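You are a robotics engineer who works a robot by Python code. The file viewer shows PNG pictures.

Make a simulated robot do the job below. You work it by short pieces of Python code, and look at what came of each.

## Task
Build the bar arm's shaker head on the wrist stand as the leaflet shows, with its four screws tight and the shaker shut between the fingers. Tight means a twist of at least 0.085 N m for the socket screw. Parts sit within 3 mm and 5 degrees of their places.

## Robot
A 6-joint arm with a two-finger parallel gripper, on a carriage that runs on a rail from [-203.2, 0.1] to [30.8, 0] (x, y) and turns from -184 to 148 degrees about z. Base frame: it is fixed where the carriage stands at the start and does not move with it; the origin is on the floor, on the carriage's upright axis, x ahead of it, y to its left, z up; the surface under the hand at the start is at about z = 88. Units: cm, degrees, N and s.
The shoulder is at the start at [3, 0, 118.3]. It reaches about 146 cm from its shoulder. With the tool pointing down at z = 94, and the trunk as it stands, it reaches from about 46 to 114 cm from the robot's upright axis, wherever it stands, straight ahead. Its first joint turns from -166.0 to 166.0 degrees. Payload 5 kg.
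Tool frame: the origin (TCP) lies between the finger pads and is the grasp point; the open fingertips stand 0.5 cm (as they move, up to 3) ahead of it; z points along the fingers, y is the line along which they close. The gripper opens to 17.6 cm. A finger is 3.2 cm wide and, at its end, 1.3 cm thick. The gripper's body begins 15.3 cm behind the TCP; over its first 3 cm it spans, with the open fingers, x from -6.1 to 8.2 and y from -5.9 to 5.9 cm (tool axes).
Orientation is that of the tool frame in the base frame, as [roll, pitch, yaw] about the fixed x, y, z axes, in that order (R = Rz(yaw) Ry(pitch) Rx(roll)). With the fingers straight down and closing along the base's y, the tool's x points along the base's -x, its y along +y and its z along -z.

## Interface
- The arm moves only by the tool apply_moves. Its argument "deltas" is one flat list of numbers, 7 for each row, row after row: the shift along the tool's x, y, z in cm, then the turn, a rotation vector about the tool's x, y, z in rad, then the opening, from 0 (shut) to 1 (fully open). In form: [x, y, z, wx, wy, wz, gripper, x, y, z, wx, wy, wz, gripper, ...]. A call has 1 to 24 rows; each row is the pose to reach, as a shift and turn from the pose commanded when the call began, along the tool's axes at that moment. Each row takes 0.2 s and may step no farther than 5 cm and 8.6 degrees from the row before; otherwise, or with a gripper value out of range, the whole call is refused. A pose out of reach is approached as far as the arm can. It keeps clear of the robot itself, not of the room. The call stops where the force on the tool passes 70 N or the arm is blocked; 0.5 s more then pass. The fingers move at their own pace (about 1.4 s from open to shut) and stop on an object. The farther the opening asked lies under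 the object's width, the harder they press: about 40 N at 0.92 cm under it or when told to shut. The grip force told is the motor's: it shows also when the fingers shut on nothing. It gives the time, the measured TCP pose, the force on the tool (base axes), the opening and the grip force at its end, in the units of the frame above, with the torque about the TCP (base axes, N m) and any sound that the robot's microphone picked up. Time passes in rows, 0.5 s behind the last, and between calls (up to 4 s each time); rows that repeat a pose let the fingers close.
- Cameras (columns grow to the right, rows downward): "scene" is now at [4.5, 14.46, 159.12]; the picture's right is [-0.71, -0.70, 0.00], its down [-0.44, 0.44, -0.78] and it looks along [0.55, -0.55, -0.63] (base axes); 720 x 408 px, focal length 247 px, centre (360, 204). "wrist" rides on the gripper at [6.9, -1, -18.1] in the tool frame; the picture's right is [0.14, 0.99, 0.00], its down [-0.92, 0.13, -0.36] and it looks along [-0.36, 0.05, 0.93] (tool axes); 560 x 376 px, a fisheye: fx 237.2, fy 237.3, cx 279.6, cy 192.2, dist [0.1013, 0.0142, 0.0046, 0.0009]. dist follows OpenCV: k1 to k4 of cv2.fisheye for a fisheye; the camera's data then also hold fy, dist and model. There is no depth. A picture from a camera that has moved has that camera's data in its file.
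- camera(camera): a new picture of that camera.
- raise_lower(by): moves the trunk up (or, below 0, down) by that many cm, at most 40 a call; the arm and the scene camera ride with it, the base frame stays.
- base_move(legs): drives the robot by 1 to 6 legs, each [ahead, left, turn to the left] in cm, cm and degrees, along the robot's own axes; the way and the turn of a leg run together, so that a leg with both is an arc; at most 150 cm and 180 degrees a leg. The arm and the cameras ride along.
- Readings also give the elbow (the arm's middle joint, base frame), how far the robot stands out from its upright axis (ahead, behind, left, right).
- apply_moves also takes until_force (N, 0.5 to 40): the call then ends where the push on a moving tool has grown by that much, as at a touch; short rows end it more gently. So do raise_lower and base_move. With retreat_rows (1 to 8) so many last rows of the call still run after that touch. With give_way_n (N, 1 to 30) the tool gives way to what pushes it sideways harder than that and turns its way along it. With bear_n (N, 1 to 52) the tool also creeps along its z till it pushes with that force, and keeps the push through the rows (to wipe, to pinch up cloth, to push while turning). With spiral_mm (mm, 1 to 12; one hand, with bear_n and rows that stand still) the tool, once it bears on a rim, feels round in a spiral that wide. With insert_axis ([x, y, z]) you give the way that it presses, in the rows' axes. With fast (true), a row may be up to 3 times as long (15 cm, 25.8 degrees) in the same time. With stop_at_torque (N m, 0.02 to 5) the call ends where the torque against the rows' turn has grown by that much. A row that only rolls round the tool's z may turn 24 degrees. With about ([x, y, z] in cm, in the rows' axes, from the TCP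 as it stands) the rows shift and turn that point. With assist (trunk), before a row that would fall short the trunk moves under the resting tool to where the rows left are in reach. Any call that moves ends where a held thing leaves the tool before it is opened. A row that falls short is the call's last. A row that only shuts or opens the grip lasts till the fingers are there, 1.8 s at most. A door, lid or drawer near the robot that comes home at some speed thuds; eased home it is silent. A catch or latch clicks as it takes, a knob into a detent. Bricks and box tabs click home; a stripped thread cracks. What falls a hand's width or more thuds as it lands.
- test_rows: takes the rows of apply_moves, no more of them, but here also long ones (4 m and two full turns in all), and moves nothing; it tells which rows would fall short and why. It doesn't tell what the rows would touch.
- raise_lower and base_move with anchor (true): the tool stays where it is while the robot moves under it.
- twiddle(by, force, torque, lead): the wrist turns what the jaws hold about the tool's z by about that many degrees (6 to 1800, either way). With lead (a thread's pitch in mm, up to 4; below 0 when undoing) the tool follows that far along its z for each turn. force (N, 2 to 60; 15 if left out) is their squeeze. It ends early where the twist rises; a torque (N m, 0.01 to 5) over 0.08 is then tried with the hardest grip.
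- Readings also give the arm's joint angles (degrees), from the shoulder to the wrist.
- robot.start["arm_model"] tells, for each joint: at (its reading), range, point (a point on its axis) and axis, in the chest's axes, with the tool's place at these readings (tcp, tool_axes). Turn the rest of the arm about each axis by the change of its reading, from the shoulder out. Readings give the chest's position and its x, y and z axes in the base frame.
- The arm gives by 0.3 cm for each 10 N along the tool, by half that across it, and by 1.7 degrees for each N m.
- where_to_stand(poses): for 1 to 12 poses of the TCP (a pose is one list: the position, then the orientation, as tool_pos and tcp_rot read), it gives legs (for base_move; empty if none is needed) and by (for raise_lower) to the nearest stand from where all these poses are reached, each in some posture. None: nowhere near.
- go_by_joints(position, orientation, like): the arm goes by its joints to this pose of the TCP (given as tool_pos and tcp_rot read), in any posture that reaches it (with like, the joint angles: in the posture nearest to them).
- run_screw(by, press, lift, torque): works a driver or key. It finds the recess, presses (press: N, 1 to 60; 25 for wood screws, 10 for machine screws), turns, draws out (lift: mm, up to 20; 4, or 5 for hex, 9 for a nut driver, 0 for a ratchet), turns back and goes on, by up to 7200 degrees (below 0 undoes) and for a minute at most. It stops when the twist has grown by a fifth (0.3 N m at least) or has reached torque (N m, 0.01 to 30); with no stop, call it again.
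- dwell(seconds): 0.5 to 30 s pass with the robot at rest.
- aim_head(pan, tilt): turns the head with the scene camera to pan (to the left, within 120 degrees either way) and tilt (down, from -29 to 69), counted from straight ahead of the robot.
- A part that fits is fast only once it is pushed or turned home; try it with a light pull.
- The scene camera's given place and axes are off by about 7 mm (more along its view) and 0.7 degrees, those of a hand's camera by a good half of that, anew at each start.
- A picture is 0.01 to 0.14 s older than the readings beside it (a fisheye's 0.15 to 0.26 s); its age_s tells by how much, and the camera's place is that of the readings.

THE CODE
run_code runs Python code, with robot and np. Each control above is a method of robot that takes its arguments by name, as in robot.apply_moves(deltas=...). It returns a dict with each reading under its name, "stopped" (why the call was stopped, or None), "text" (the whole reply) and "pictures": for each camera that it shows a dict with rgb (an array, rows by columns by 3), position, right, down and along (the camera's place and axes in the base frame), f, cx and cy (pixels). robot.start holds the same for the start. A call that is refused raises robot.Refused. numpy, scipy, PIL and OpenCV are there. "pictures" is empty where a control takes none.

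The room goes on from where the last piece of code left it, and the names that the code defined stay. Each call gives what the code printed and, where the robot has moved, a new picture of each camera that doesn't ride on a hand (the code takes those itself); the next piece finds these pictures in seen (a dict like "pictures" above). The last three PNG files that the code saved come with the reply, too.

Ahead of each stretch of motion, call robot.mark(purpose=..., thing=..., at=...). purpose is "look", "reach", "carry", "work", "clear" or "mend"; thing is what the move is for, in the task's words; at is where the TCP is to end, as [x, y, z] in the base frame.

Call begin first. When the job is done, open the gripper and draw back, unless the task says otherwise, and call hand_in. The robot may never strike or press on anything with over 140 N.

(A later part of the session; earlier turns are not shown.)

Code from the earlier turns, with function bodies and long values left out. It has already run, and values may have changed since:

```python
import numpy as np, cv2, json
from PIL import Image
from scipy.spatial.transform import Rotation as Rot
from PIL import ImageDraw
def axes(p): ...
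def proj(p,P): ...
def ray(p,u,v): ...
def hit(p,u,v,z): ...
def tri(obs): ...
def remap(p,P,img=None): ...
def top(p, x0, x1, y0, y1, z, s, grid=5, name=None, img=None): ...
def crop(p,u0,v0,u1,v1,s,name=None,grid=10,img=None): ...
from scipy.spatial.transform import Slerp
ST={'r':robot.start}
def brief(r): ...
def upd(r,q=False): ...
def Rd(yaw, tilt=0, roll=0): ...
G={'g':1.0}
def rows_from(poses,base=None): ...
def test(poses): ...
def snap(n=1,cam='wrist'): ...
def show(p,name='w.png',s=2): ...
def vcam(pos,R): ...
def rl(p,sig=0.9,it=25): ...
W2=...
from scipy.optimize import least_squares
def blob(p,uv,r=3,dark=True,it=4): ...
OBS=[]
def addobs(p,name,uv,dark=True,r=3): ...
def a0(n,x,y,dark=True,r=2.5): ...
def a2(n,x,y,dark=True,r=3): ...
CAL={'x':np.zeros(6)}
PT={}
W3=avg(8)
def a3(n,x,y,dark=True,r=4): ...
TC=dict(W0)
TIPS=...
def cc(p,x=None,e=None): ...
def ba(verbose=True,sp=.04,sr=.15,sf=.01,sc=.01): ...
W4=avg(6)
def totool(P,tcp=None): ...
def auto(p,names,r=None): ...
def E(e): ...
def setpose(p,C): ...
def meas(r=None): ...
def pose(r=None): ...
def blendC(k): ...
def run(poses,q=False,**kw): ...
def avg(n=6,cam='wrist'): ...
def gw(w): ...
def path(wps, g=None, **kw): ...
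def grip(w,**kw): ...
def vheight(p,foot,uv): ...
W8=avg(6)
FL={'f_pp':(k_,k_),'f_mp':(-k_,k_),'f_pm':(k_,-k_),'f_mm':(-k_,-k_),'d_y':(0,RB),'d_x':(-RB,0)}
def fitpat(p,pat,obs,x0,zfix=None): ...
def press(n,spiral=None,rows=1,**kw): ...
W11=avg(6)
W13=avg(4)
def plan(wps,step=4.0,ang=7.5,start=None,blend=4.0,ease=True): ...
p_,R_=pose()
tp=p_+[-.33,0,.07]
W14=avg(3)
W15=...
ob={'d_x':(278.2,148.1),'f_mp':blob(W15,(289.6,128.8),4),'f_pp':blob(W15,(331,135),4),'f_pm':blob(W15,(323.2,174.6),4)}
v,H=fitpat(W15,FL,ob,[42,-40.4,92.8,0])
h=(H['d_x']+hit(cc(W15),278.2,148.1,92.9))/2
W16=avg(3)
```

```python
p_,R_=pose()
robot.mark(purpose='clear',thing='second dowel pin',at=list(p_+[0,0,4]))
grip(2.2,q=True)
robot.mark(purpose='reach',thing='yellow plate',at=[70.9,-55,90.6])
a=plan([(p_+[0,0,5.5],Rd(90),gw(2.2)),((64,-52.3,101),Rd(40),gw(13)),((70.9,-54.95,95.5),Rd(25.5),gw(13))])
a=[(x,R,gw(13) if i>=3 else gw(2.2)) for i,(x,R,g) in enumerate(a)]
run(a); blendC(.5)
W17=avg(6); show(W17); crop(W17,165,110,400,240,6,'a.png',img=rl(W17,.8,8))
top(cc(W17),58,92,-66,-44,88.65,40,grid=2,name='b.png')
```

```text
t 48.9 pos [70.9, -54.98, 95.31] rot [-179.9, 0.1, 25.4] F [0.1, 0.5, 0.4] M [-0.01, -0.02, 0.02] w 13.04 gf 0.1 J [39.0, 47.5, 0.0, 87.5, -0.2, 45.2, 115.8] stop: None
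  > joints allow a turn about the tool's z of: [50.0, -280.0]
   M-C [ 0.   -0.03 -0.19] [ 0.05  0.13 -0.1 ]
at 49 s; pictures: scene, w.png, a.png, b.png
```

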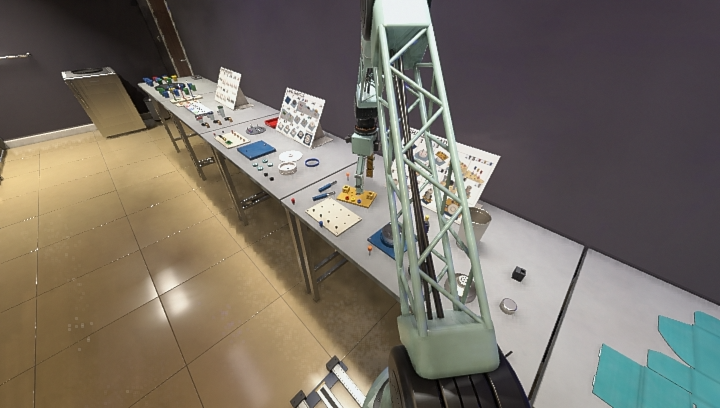

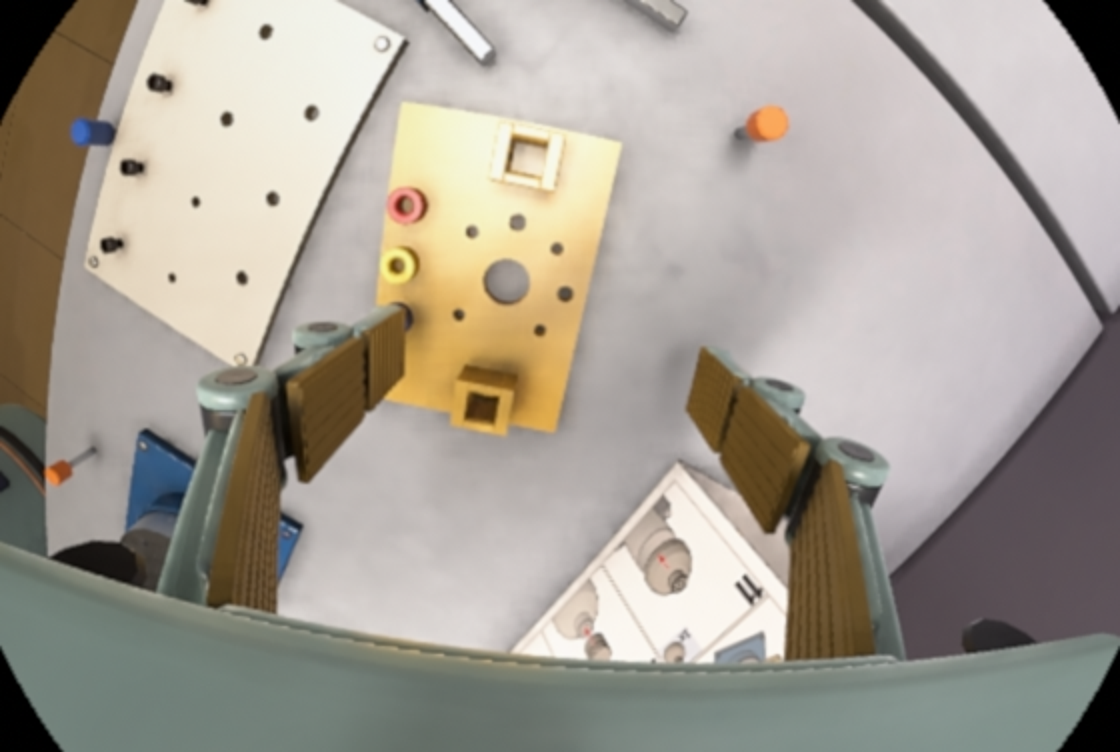

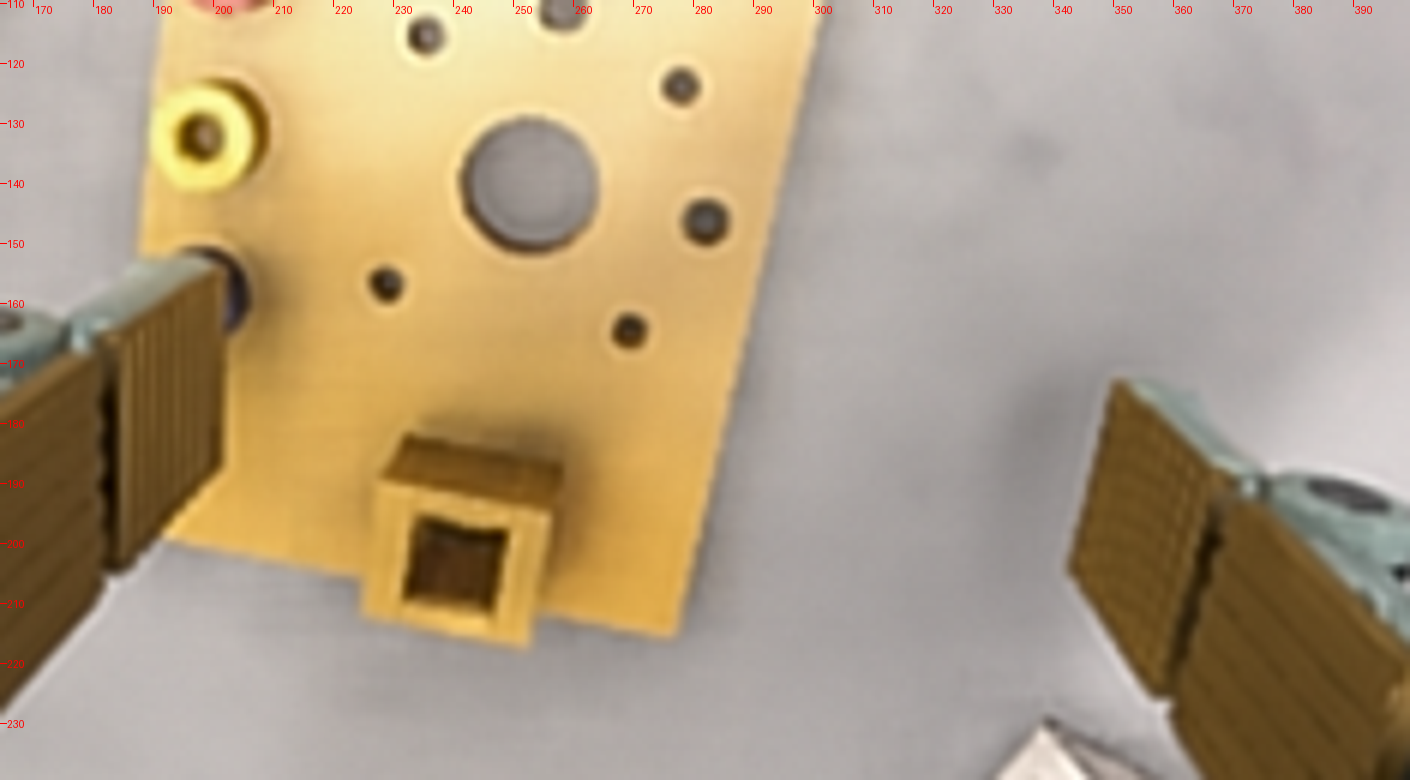

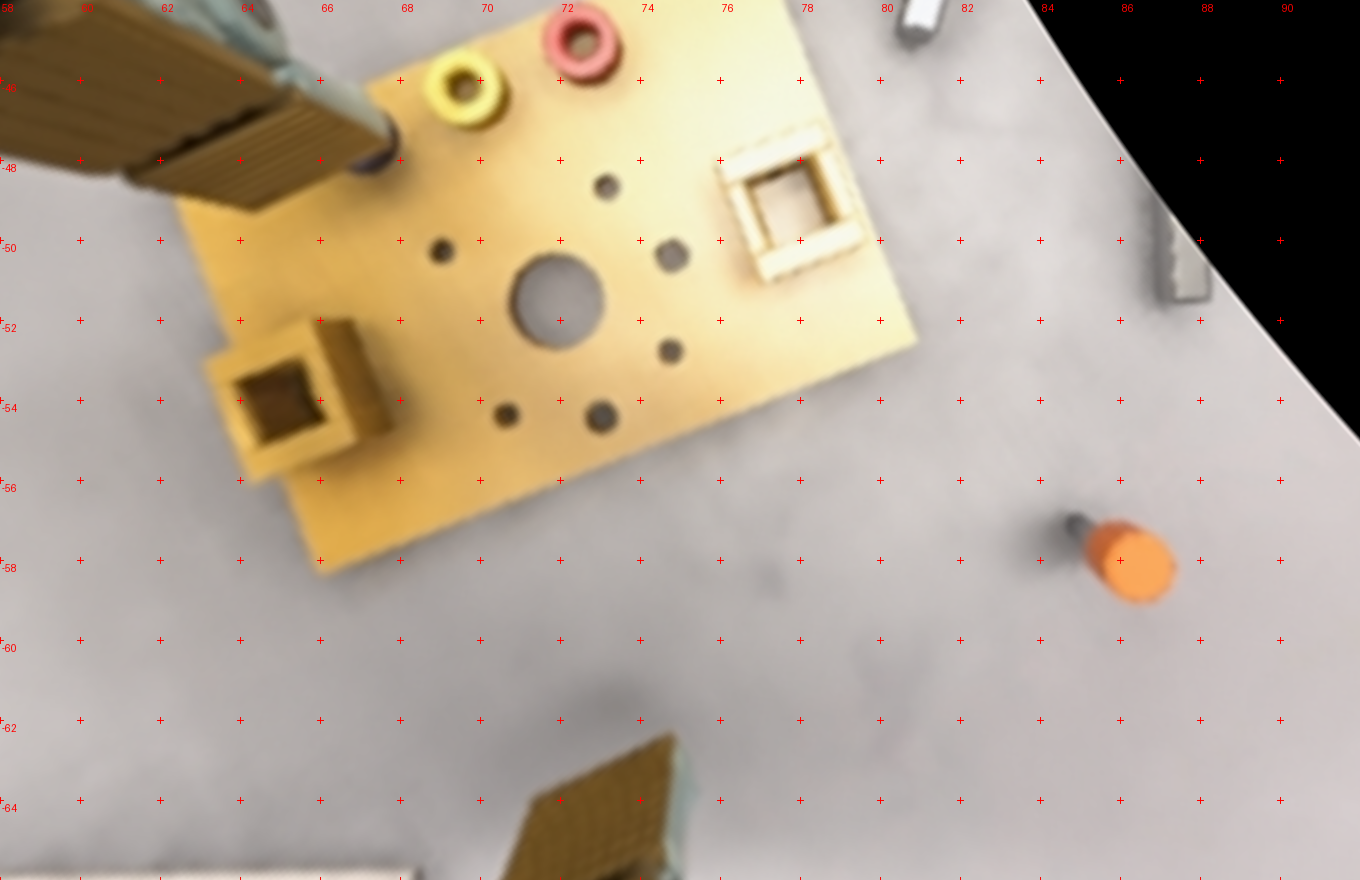

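```python
OBS[:]=[o for o in OBS if not(o[0] is W11)]
PT['h5']=np.array([74.13,-38,88.66])
auto(W15,['h1','h2','h3','h4','h5','c_mp','c_pp','c_pm','f_mp','f_pp','f_pm','p1','p2','p3','p4','p5','p6'])
OBS.append((W15,'d_x',np.array([278.2,148.1])))
auto(W16,['h1','h2','h3','h4','h5','c_mp','c_pp','c_pm','f_mp','f_pp'])
auto(W17,['h1','h2','h3','h4','h5'])
auto(W13,['h1','h2','h3'])
LAG={id(W2):3,id(W3):3,id(W8):3,id(W4):2}
def ba(verbose=True,sp=.05,sr=.1):
    names=sorted({n for _,n,_ in OBS if sum(m==n for _,m,_ in OBS)>=2})
    ob=[o for o in OBS if o[1] in names]; pics=list({id(o[0]):o[0] for o in ob}.values())
    X0=[tri([(cc(p),*uv) for p,m,uv in ob if m==n])[0] for n in names]
    grp=[([names.index(m) for q,m,uv in ob if q is p],np.array([uv for q,m,uv in ob if q is p])) for p in pics]
    K=13; K2=K+6*len(pics); lg=np.array([LAG.get(id(p),1) for p in pics])[:,None]
    def res(v):
        X=v[K2:].reshape(-1,3); E_=v[K:K2].reshape(-1,6); o=[v[:3]/.4,v[3:6]/.5,[v[6]/.01,v[7]/.01,v[8]/.01,(v[10]-.5)/.05,v[12]/.05,(v[11]-3)/.08],(E_[:,:3]/sp/lg).ravel(),(E_[:,3:]/sr/lg).ravel()]
        for (w,uv),z in zip(TIPS,v[10:12]):
            Q=np.array([[sx*v[9],sy*(w/2+v[12]),z] for sy in(-1,1) for sx in(1,-1)])
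            o.append(((proj(cc(TC,v[:9]),Q)-np.array(uv))/.3).ravel())
        for p,(ix,uv),e in zip(pics,grp,E_): o.append(((proj(cc(p,v[:9],e),X[ix])-uv)/.15).ravel())
        for pre in (('f_','d_'),('c_',),('h',),('p',),('q',)):
            ix=[i for i,n in enumerate(names) if n.startswith(pre)]
            if ix: o.append((X[ix,2]-X[ix,2].mean())/.02)
        return np.concatenate(o)
    s=least_squares(res,np.concatenate([CAL['x'],[1.58,.5,3,0],np.zeros(K2-K),np.ravel(X0)]),loss='soft_l1',max_nfev=40)
    CAL['x']=s.x[:9]; X=s.x[K2:].reshape(-1,3); PT.update(dict(zip(names,X))); E_=s.x[K:K2].reshape(-1,6)
    print('cost',round(s.cost,1),'cal',np.round(s.x[:K],3))
    for p,(ix,uv),e in zip(pics,grp,E_):
        d=proj(cc(p,None,e),X[ix])-uv; print(len(ix),'e',np.round(e,2),'rms',np.round(np.sqrt((d**2).mean()),2))
    if verbose:
        for n in names: print(n,np.round(PT[n],2))
ba()
```

```text
h1 [0.6 1.4]; h2 [0.8 1.2]; h3 [0.5 1.1]; h4 [0.8 1.2]; h5 [0.7 1.3]; c_mp [-0.4  0.5]; c_pp [-0.   0.8]; c_pm [-0.5 -0.4]; f_mp [-0.4  0.5]; f_pp [-0.7  0.3]; f_pm [-0.8 -0.1]; p1 [0.7 1.2]; p2 [0.6 1.4]; p3 [0.7 1.3]; p4 [0.7 1.3]; p5 [0.6 1.3]; p6 [0.6 1.2]; 
h1 [1.8 0.8]; h2 [1.9 0.7]; h3 [1.6 0.6]; h4 [1.8 0.5]; h5 [1.8 0.8]; c_mp [ 0.2 -0.6]; c_pp [ 0.8 -0.2]; c_pm [ 0.4 -1.7]; f_mp [-0.1 -1.1]; f_pp [ 0.4 -1. ]; 
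h1 [3.4 0.5]; h2 [3.  0.8]; h3 [2.9 0.3]; h4 [2.4 0.8]; h5 [1.9 0.9]; 
h1 [0.4 0. ]; h2 [ 0.4 -0.1]; h3 [ 0.6 -0.4]; 
cost 56.2 cal [-0.268  0.341  0.317 -0.522 -0.219  0.141 -0.001 -0.     0.     1.586  0.499  2.994  0.029]
20 e [-0.02  0.    0.01  0.04  0.03  0.02] rms 0.11
18 e [ 0.13 -0.11  0.13 -1.11  0.38 -0.02] rms 0.13
10 e [-0.18 -0.12 -0.1  -0.09  0.13  0.54] rms 0.06
10 e [ 0.02  0.07 -0.08 -0.02  0.06  0.24] rms 0.07
7 e [-0.05  0.11 -0.14  0.42 -0.04 -0.13] rms 0.07
18 e [ 0.02  0.08  0.01  0.01 -0.05  0.04] rms 0.09
10 e [-0.02 -0.05 -0.02 -0.06  0.08  0.02] rms 0.15
5 e [ 0.    0.04  0.08  0.19  0.1  -0.19] rms 0.07
3 e [ 0.03 -0.1  -0.01 -0.02 -0.04  0.04] rms 0.07
c_mm [ 35.94 -46.85  88.85]
c_mp [ 35.92 -34.42  88.85]
c_pm [ 48.32 -46.78  88.84]
c_pp [ 48.36 -34.41  88.86]
d_x [ 39.04 -40.64  92.8 ]
d_y [ 42.13 -37.55  92.8 ]
f_mm [ 39.97 -42.84  92.8 ]
f_mp [ 39.9  -38.46  92.8 ]
f_pm [ 44.35 -42.85  92.81]
f_pp [ 44.33 -38.46  92.81]
h1 [ 61.65 -33.62  88.64]
h2 [ 66.66 -33.62  88.63]
h3 [ 64.15 -38.14  88.64]
h4 [ 69.16 -38.12  88.64]
h5 [ 74.15 -38.12  88.64]
p1 [ 68.72 -55.46  88.69]
p2 [ 72.68 -53.55  88.69]
p3 [ 74.45 -55.14  88.7 ]
p4 [ 74.6  -57.53  88.7 ]
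p5 [ 73.01 -59.29  88.7 ]
p6 [ 70.64 -59.42  88.7 ]
at 49 s; pictures: none, as the robot has not moved
```

```python
RB=3.12; k_=RB/np.sqrt(2)
FL={'f_pp':(k_,k_),'f_mp':(-k_,k_),'f_pm':(k_,-k_),'f_mm':(-k_,-k_),'d_y':(0,RB),'d_x':(-RB,0)}
q=cc(W17)
ob={n:blob(W17,proj(q,[x,y,88.65]),5) for n,(x,y) in {'f_pm':(69,-50.3),'d_x':(74.8,-50.4),'d_y':(73.05,-54.4),'f_mm':(73.15,-48.65),'f_mp':(74.75,-52.75),'f_pp':(70.65,-54.35)}.items()}
fitpat(W17,FL,ob,[72,-51.5,88.7,201])
vP,_=fitpat(W17,FL,ob,[72,-51.5,88.7,201],88.7)
def loc(P,v): return Rot.from_euler('z',-v[3],degrees=True).apply(np.asarray(P)-v[:3])
for uv in [(201,50.5),(310.5,71.5),(277.3,215.5)]: print(loc(hit(q,*uv,88.7),vP))
def tipz(w,uv):
    s=least_squares(lambda v:(proj(cc(TC),[[sx*1.586,sy*(w/2+.03),v[0]] for sy in(-1,1) for sx in(1,-1)])-np.array(uv)).ravel(),[2]); return s.x[0],np.round(s.fun,1)
print(tipz(13.04,[(201.3,153.3),(201.7,187.3),(350.3,172.3),(342.3,204.3)]))
def ptop(p,v,x0,x1,y0,y1,z,s,name,img=None):
    X,Y=np.meshgrid(x0+(np.arange(int((x1-x0)*s))+.5)/s,y1-(np.arange(int((y1-y0)*s))+.5)/s)
    P=Rot.from_euler('z',v[3],degrees=True).apply(np.stack([X,Y,np.full_like(X,z)],-1).reshape(-1,3))+v[:3]
    im=Image.fromarray(remap(cc(p),P.reshape(*X.shape,3),img)); d=ImageDraw.Draw(im)
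    for x in range(int(np.ceil(x0)),int(x1)+1):
        d.text(((x-x0)*s+2,2),str(x),fill=(255,0,0))
        for y in range(int(np.ceil(y0)),int(y1)+1):
            a,b=(x-x0)*s,(y1-y)*s; d.line([a-2,b,a+2,b],fill=(0,0,255)); d.line([a,b-2,a,b+2],fill=(0,0,255))
    for y in range(int(np.ceil(y0)),int(y1)+1): d.text((2,(y1-y)*s+2),str(y),fill=(255,0,0))
    im.save(name)
ptop(W17,vP,-10,10,-9,6,0,60,'a.png',rl(W17,.8,8)); ptop(W17,vP,-10,10,-9,6,2.4,60,'b.png',rl(W17,.8,8))
```

```text
fit [ 71.87 -51.53  88.68 201.36] res [ 0.1 -0.   0.1 -0.1 -0.1 -0.1  0.1  0.  -0.1 -0.  -0.   0.2]
fit [ 71.87 -51.53  88.7  201.36] res [ 0.   0.   0.  -0.1 -0.  -0.1  0.  -0.  -0.1 -0.   0.   0.2]
[-8.00886765 -6.72671395  0.00001535]
[-7.98298271  4.23755706  0.00001535]
[7.9246442  4.24351543 0.00001535]
(np.float64(2.029335985131741), array([ 1.1,  0. , -0.2,  0.1, -0.1,  0.3, -0.1,  0.5]))
at 49 s; pictures: a.png, b.png
```

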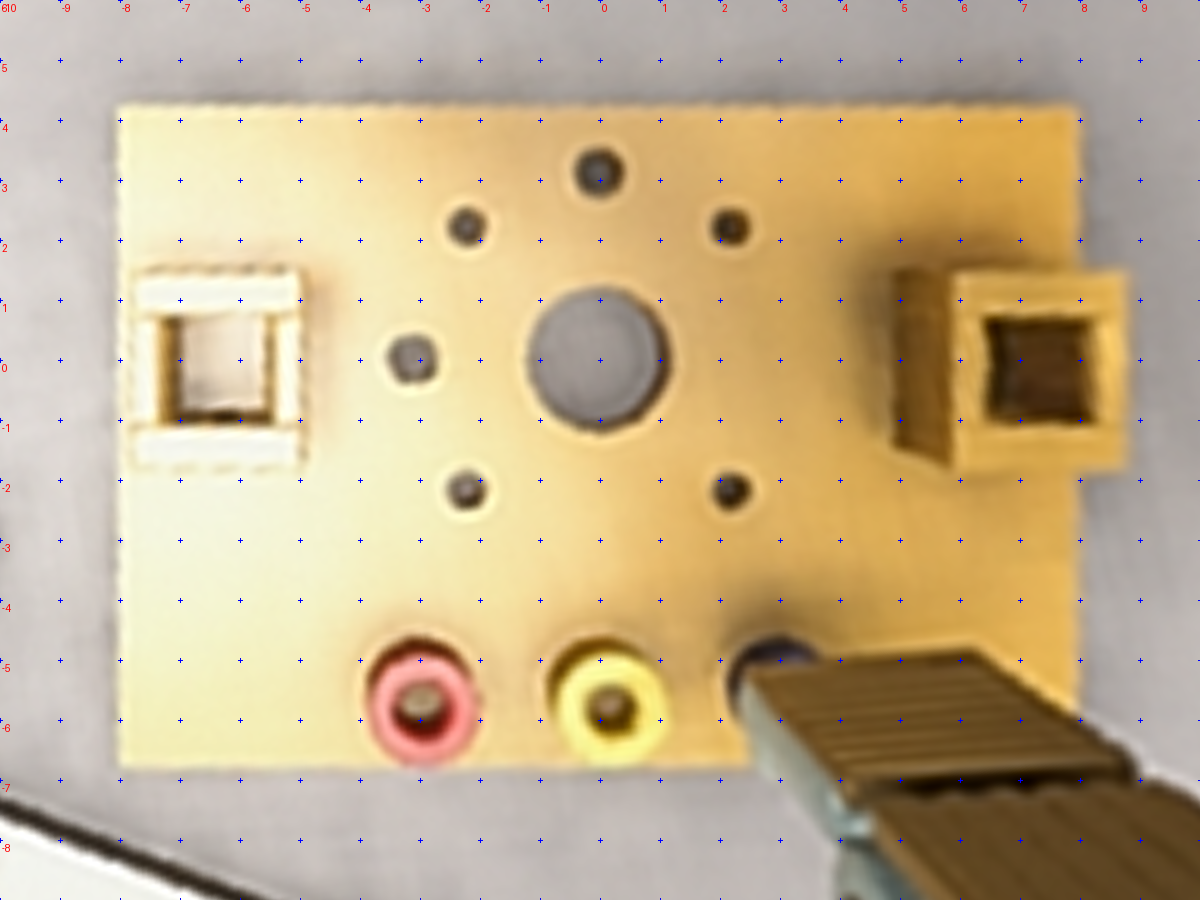

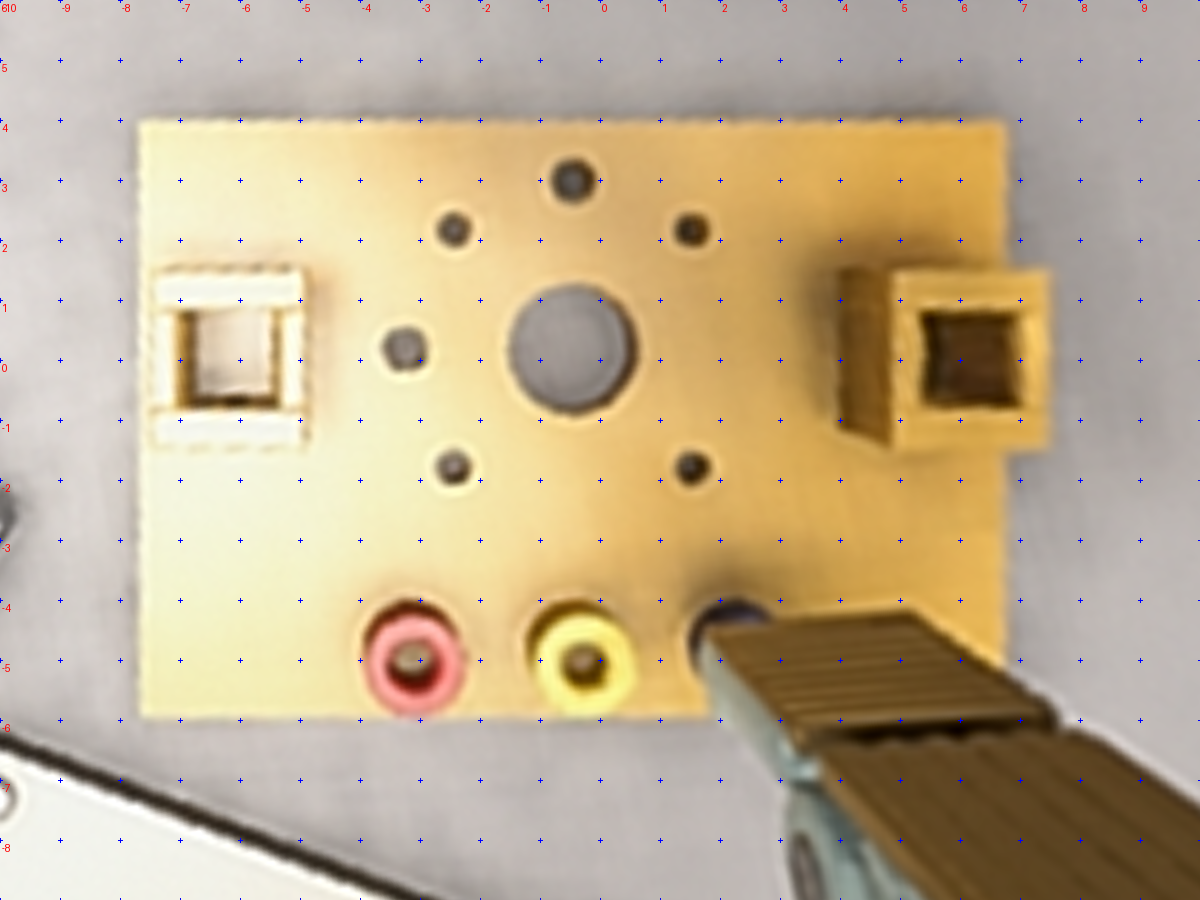

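```python
def tz(w): return 3.0-(10-np.sqrt(100-(w/2-2.2)**2))
def wor(L,v): return Rot.from_euler('z',v[3],degrees=True).apply(np.array(L,float))+v[:3]
c=wor([0,-1.25,0],vP); R_=Rd(vP[3]-180); tp=np.array([c[0],c[1],90.68]); print(tp)
robot.mark(purpose='reach',thing='yellow plate',at=list(tp))
run(path([((c[0],c[1],94.6),R_),(tp,R_)],g=gw(12.4),step=2.5,blend=2))
W18=avg(3); show(W18)
ob={n:blob(W18,proj(cc(W18),wor(list(FL[n])+[0],vP)),6) for n in FL}
v2,_=fitpat(W18,FL,ob,vP,88.7); fitpat(W18,FL,ob,vP)
```

```text
[ 71.41935593 -50.3652648   90.68      ]
t 50.7 pos [71.49, -50.39, 90.84] rot [179.9, 0.1, 21.5] F [-0.8, 0.2, 0.1] M [-0.01, 0.02, -0.02] w 12.45 gf 0.1 J [36.3, 48.8, 0.0, 92.2, -0.2, 39.1, 122.4] stop: None
  > joints allow a turn about the tool's z of: [50.0, -290.0]
   M-C [ 0.07 -0.02  0.16] [-0.13  0.06  0.14]
fit [ 71.91 -51.55  88.7  200.94] res [ 0.1  0.3 -0.1 -0.  -0.1  0.2  0.2 -0.1  0.   0.1 -0.1 -0.5]
fit [ 71.89 -51.57  88.61 200.94] res [ 0.   0.2 -0.2  0.   0.1  0.1  0.3  0.  -0.1  0.  -0.1 -0.4]
at 51 s; pictures: scene, w.png
```

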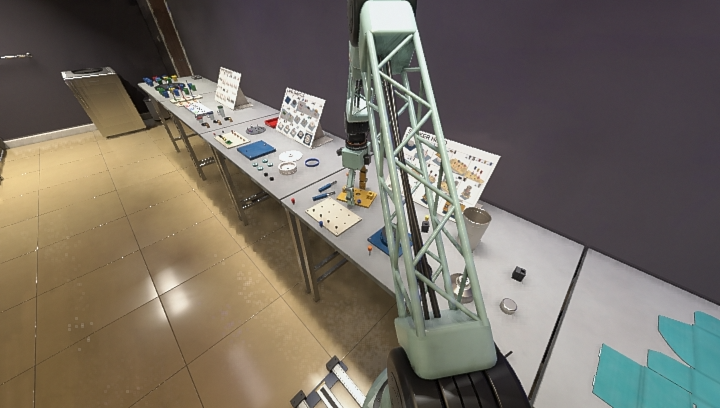

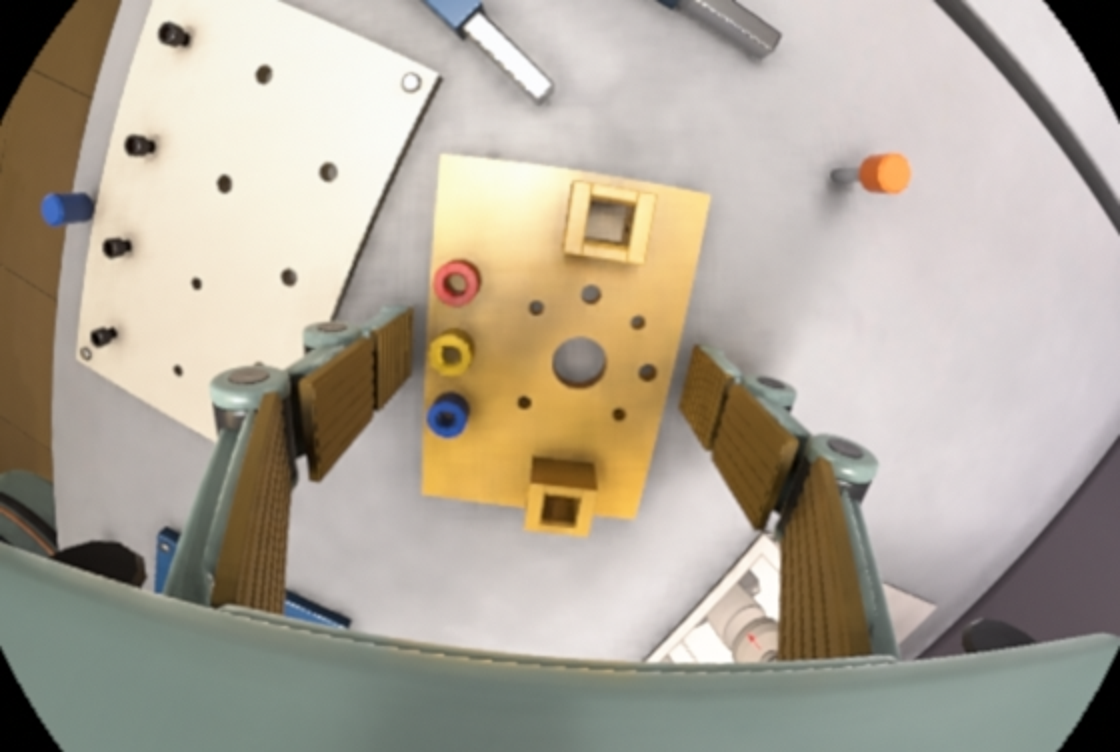

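```python
p_,R_=pose()
run([(p_+[0,0,-.1],R_,gw(11.6))],q=True)
grip(0)
W19=avg(3); show(W19)
ob={n:blob(W19,proj(cc(W19),wor(list(FL[n])+[0],v2)),6) for n in FL}
v3,_=fitpat(W19,FL,ob,vP,88.7); fitpat(W19,FL,ob,vP)
```

```text
t 52.3 pos [71.44, -50.3, 90.57] rot [179.9, 0.1, 21.4] F [-0.1, 0.3, 0.3] M [-0.06, -0.03, 0.03] w 10.99 gf 39.8 J [36.2, 48.8, 0.0, 92.3, -0.3, 38.9, 122.5] stop: None
  > mean force: [-0.43, 0.56, 0.88]
  > joints allow a turn about the tool's z of: [50.0, -290.0]
   M-C [ 0.02  0.07 -0.01] [-0.13  0.06  0.04]
fit [ 71.83 -51.62  88.7  201.14] res [ 0.1  0.2 -0.   0.1  0.1  0.1  0.  -0.1 -0.1 -0.1  0.  -0.3]
fit [ 71.82 -51.63  88.66 201.14] res [ 0.   0.1 -0.1  0.1  0.1  0.1  0.1 -0.  -0.2 -0.1  0.  -0.2]
at 52 s; pictures: scene, w.png
```

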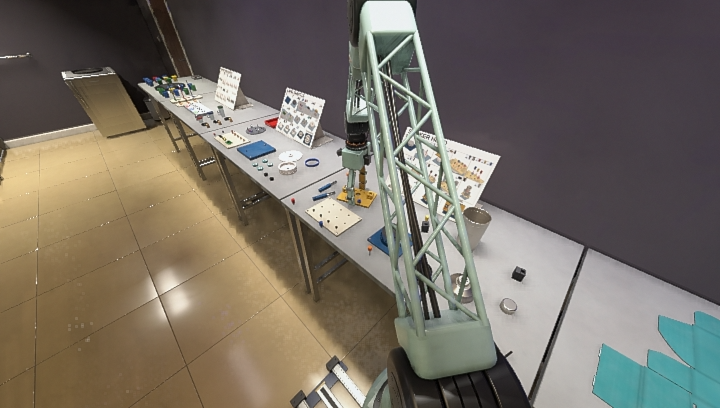

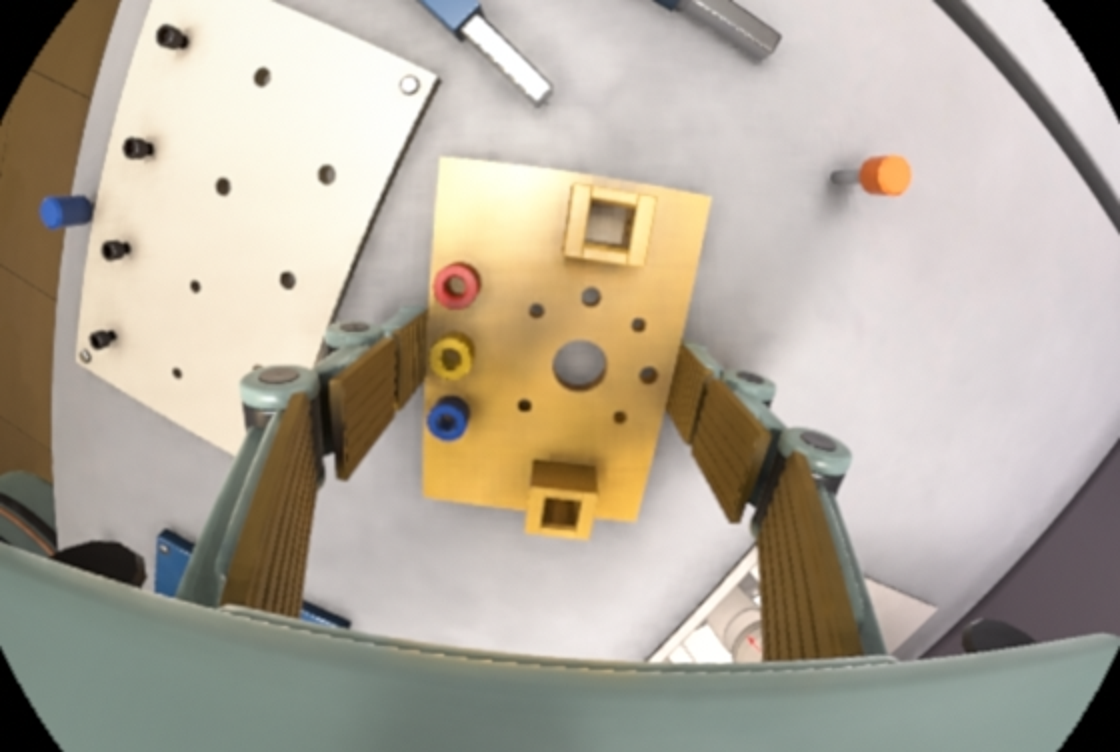

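```python
p_,R_=pose()
offP=R_.T@(np.array([v3[0],v3[1],88.68])-p_); dyaw=v3[3]-180-21.36; print(offP,dyaw)
FC=np.mean([PT[n] for n in('f_pp','f_mp','f_pm','f_mm')],0); print(FC)
Rt=Rd(180+.1-dyaw); c=FC-Rt@offP; tp=np.array([c[0],c[1],97.3]); print(tp)
robot.mark(purpose='carry',thing='yellow plate',at=[tp[0],tp[1],95.4])
run(path([(p_+[0,0,8],R_),((47,-43.3,101),Rd(160)),(tp+[0,0,1.5],Rt),(tp,Rt)],step=3.5)); blendC(.3)
W20=avg(6); show(W20); crop(W20,200,85,400,230,7,'a.png',img=rl(W20,.8,8))
```

```text
[-0.07303948  1.31708072  1.9       ] -0.21864874493455488
[ 42.13717649 -40.65556377  92.80326878]
[ 42.07146301 -41.97303033  97.3       ]
t 58.7 pos [42.08, -42.05, 97.29] rot [-179.9, 0.0, -179.8] F [0.2, 1.2, -6.0] M [-0.01, -0.03, 0.0] w 10.99 gf 39.2 J [47.0, 29.4, 0.0, 128.9, -0.2, 21.6, -47.1] stop: None
  > joints allow a turn about the tool's z of: [220.0, -120.0]
   M-C [ 0.01 -0.08 -0.01] [-0.1  -0.   -0.12]
at 59 s; pictures: scene, w.png, a.png
```

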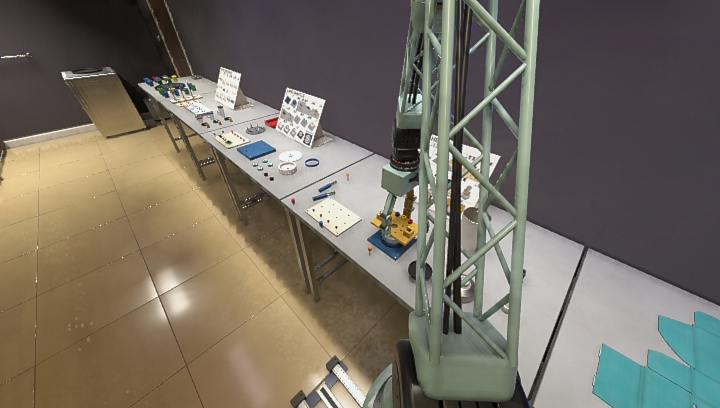

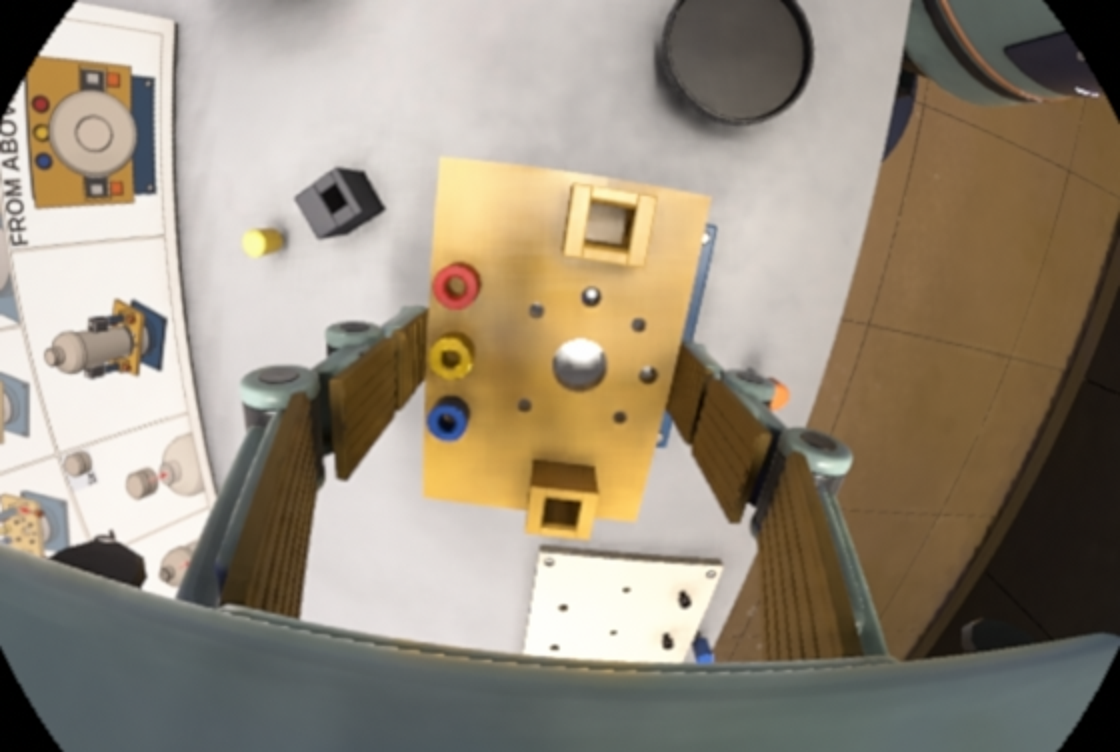

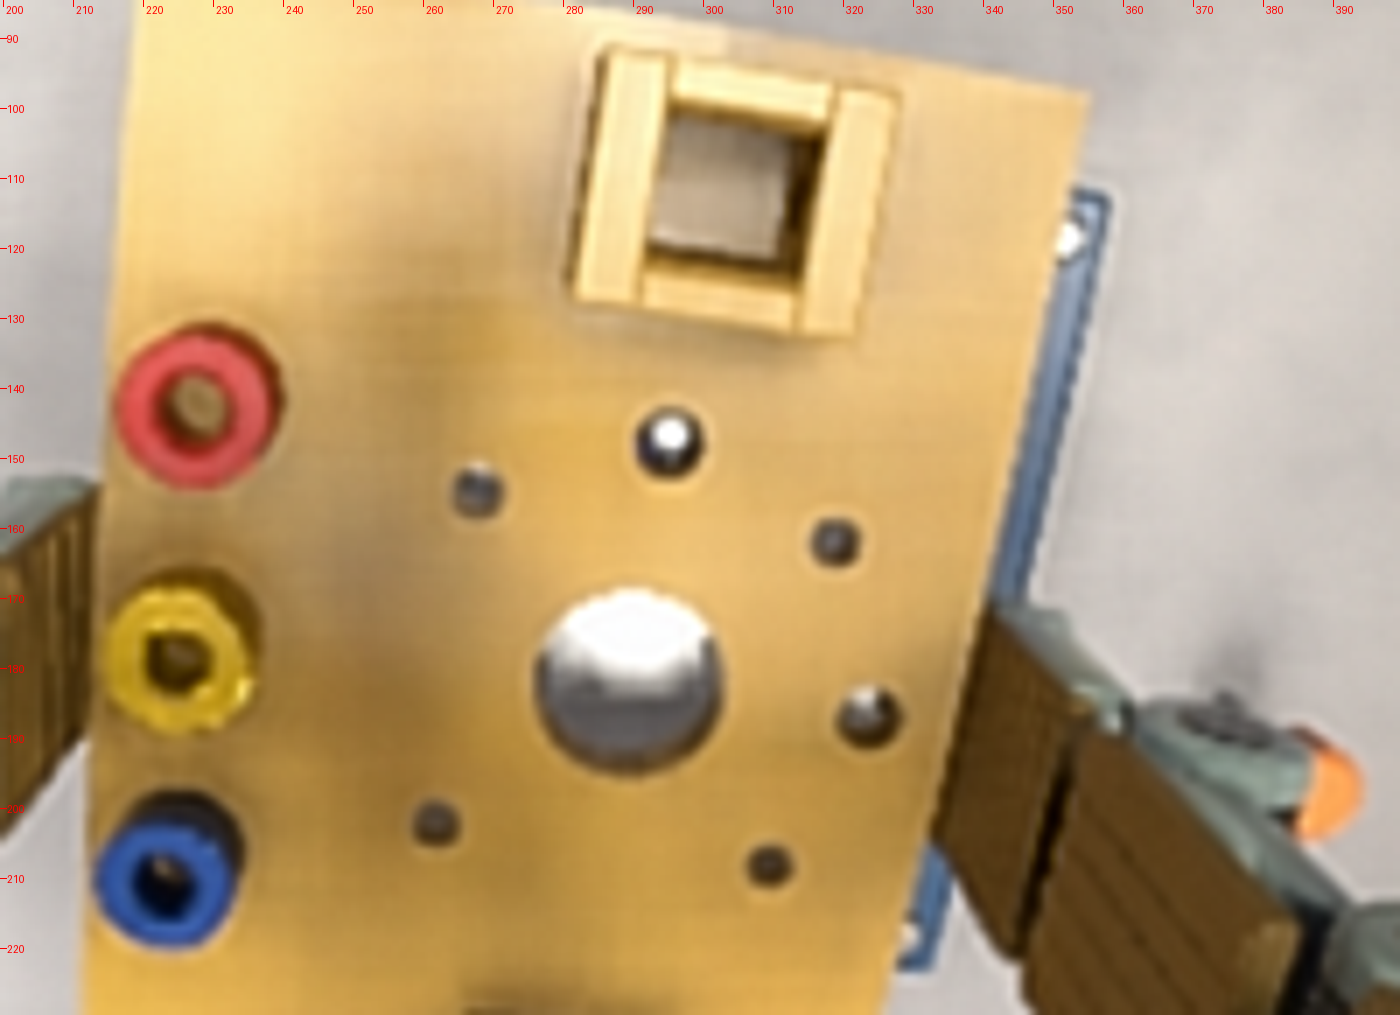

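```python
q=cc(W20); p_,R_=pose()
hd=hit(q,295.2,147.7,p_[2]-1.9); dt=hit(q,295.4,146.6,94.05); print(hd,dt,dt-hd)
print(hit(q,351.8,118.2,88.85),PT['c_mp'])
d=(dt-hd)[:2]; d=np.clip(d*.7,-.15,.15)
run(path([((p_[0]+d[0],p_[1]+d[1],96.85),R_)],step=1.5),q=True)
robot.mark(purpose='work',thing='yellow plate',at=[p_[0],p_[1],95.4])
r=press(18,3)
W21=avg(4); crop(W21,200,85,400,230,7,'a.png',img=rl(W21,.8,8))
```

```text
[ 38.97746153 -40.70754882  95.397     ] [ 39.11779278 -40.56944268  94.05      ] [ 0.14033124  0.13810614 -1.347     ]
[ 35.88364603 -34.35953432  88.85      ] [ 35.92220641 -34.4223927   88.84782627]
t 77.3 pos [42.25, -42.02, 95.49] rot [-179.8, -0.6, 179.8] F [-7.5, -2.4, 1.4] M [0.07, 0.09, 0.18] w 10.99 gf 39.9 J [46.5, 31.2, 0.0, 129.0, -1.7, 20.0, -44.9] stop: None
  > mean force: [0.61, 0.02, 1.85]
  > joints allow a turn about the tool's z of: [220.0, -120.0]
  > the tool went since the first touch: [0.08, -0.11, -0.16]
   M-C [0. 0. 0.] [0. 0. 0.]
at 78 s; pictures: scene, a.png
```

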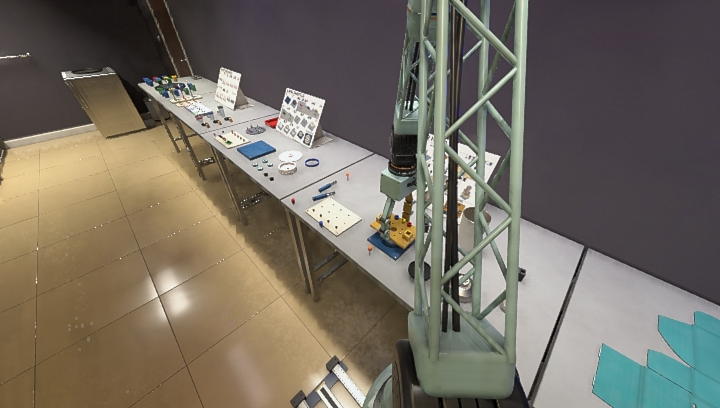

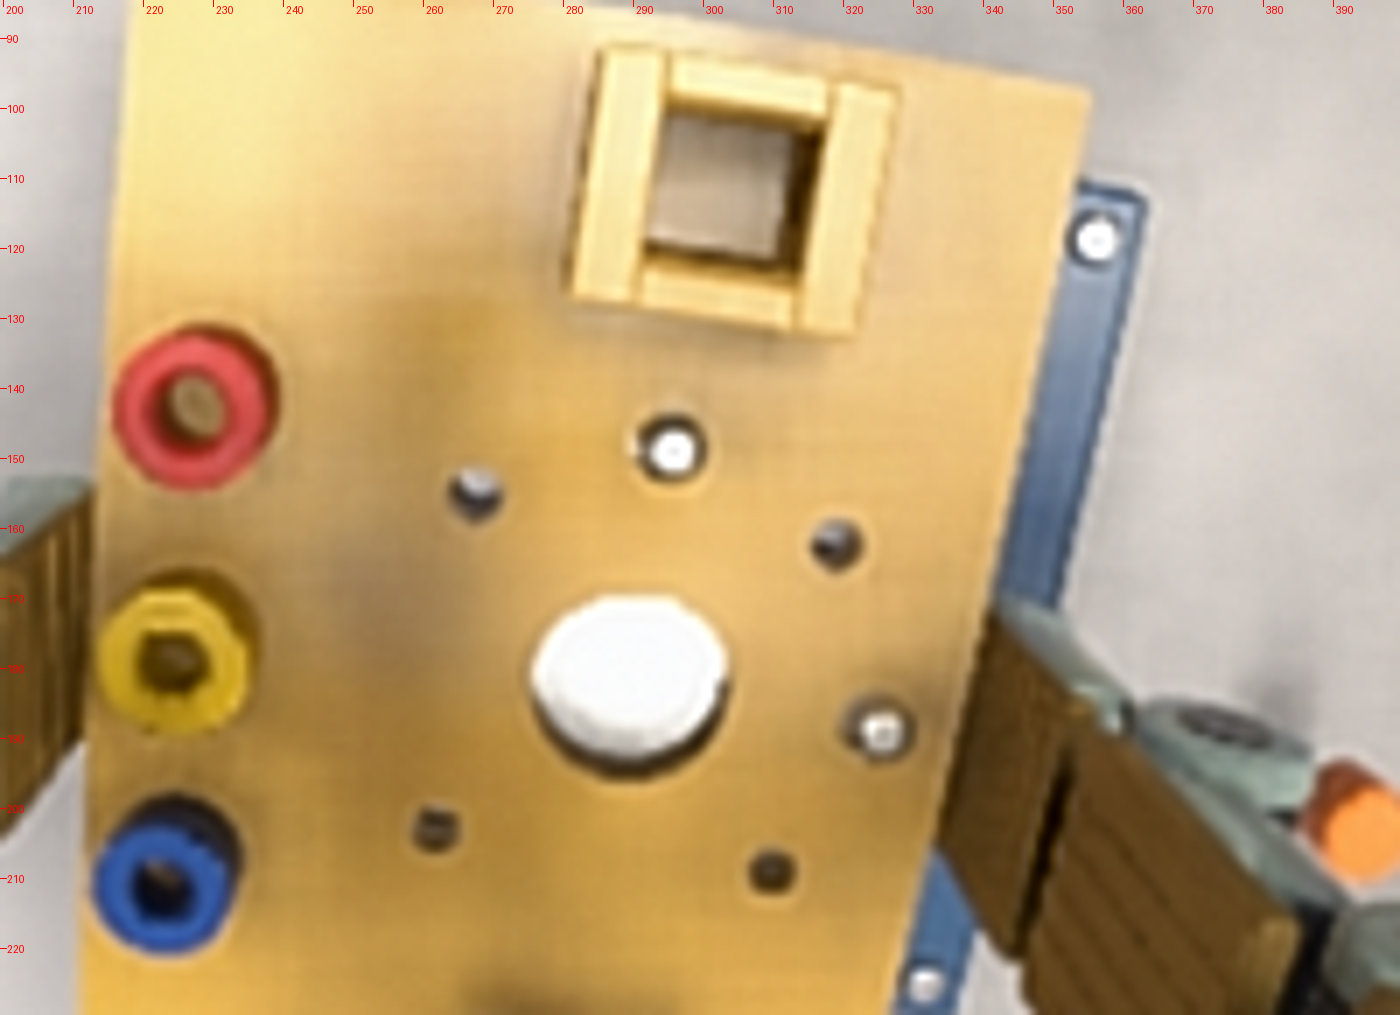

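```python
def side(p,P,w=2.0,z0=87.5,z1=92,s=110,img=None,az=None):
    q=cc(p) if p.get('model')=='fisheye' else p; P=np.array(P,float); d=P[:2]-q['position'][:2]; d/=np.linalg.norm(d); a=np.array([d[1],-d[0],0]) if az is None else np.array([np.cos(np.radians(az)),np.sin(np.radians(az)),0])
    U,Z=np.meshgrid(-w+(np.arange(int(2*w*s))+.5)/s,z1-(np.arange(int((z1-z0)*s))+.5)/s)
    X=np.array([P[0],P[1],0])+U[...,None]*a+Z[...,None]*np.array([0,0,1.])
    im=Image.fromarray(remap(q,X,img)); dr=ImageDraw.Draw(im)
    for z in np.arange(np.ceil(z0),z1,.5 if s>60 else 1):
        dr.text((1,(z1-z)*s-5),'%g'%z,fill=(255,0,0))
        for u in np.arange(-np.floor(w),w,.5 if s>60 else 1): dr.ellipse([(u+w)*s-1,(z1-z)*s-1,(u+w)*s+1,(z1-z)*s+1],fill=(0,160,255) if abs(u)>.01 else (255,0,0))
    print('elev',round(np.degrees(np.arctan2(q['position'][2]-(z0+z1)/2,np.linalg.norm(P[:2]-q['position'][:2])))))
    return np.array(im)
D19=rl(W19,.8,10); D15=rl(W15,.8,10); D20=rl(W20,.8,10)
Image.fromarray(np.hstack([side(W19,(x,-28.62),1.5,img=D19) for x in(61.66,66.66,71.66,76.66)])).save('a.png')
Image.fromarray(np.hstack([side(W15,(x,-28.62),1.5,img=D15) for x in(61.66,66.66,71.66,76.66)])).save('b.png')
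top(cc(W13),58,92,-36,-22,89.8,42,grid=1,name='c.png',img=rl(W13,.8,8))
```

```text
elev 37
elev 41
elev 44
elev 45
elev 48
elev 43
elev 39
elev 35
at 78 s; pictures: a.png, b.png, c.png
```

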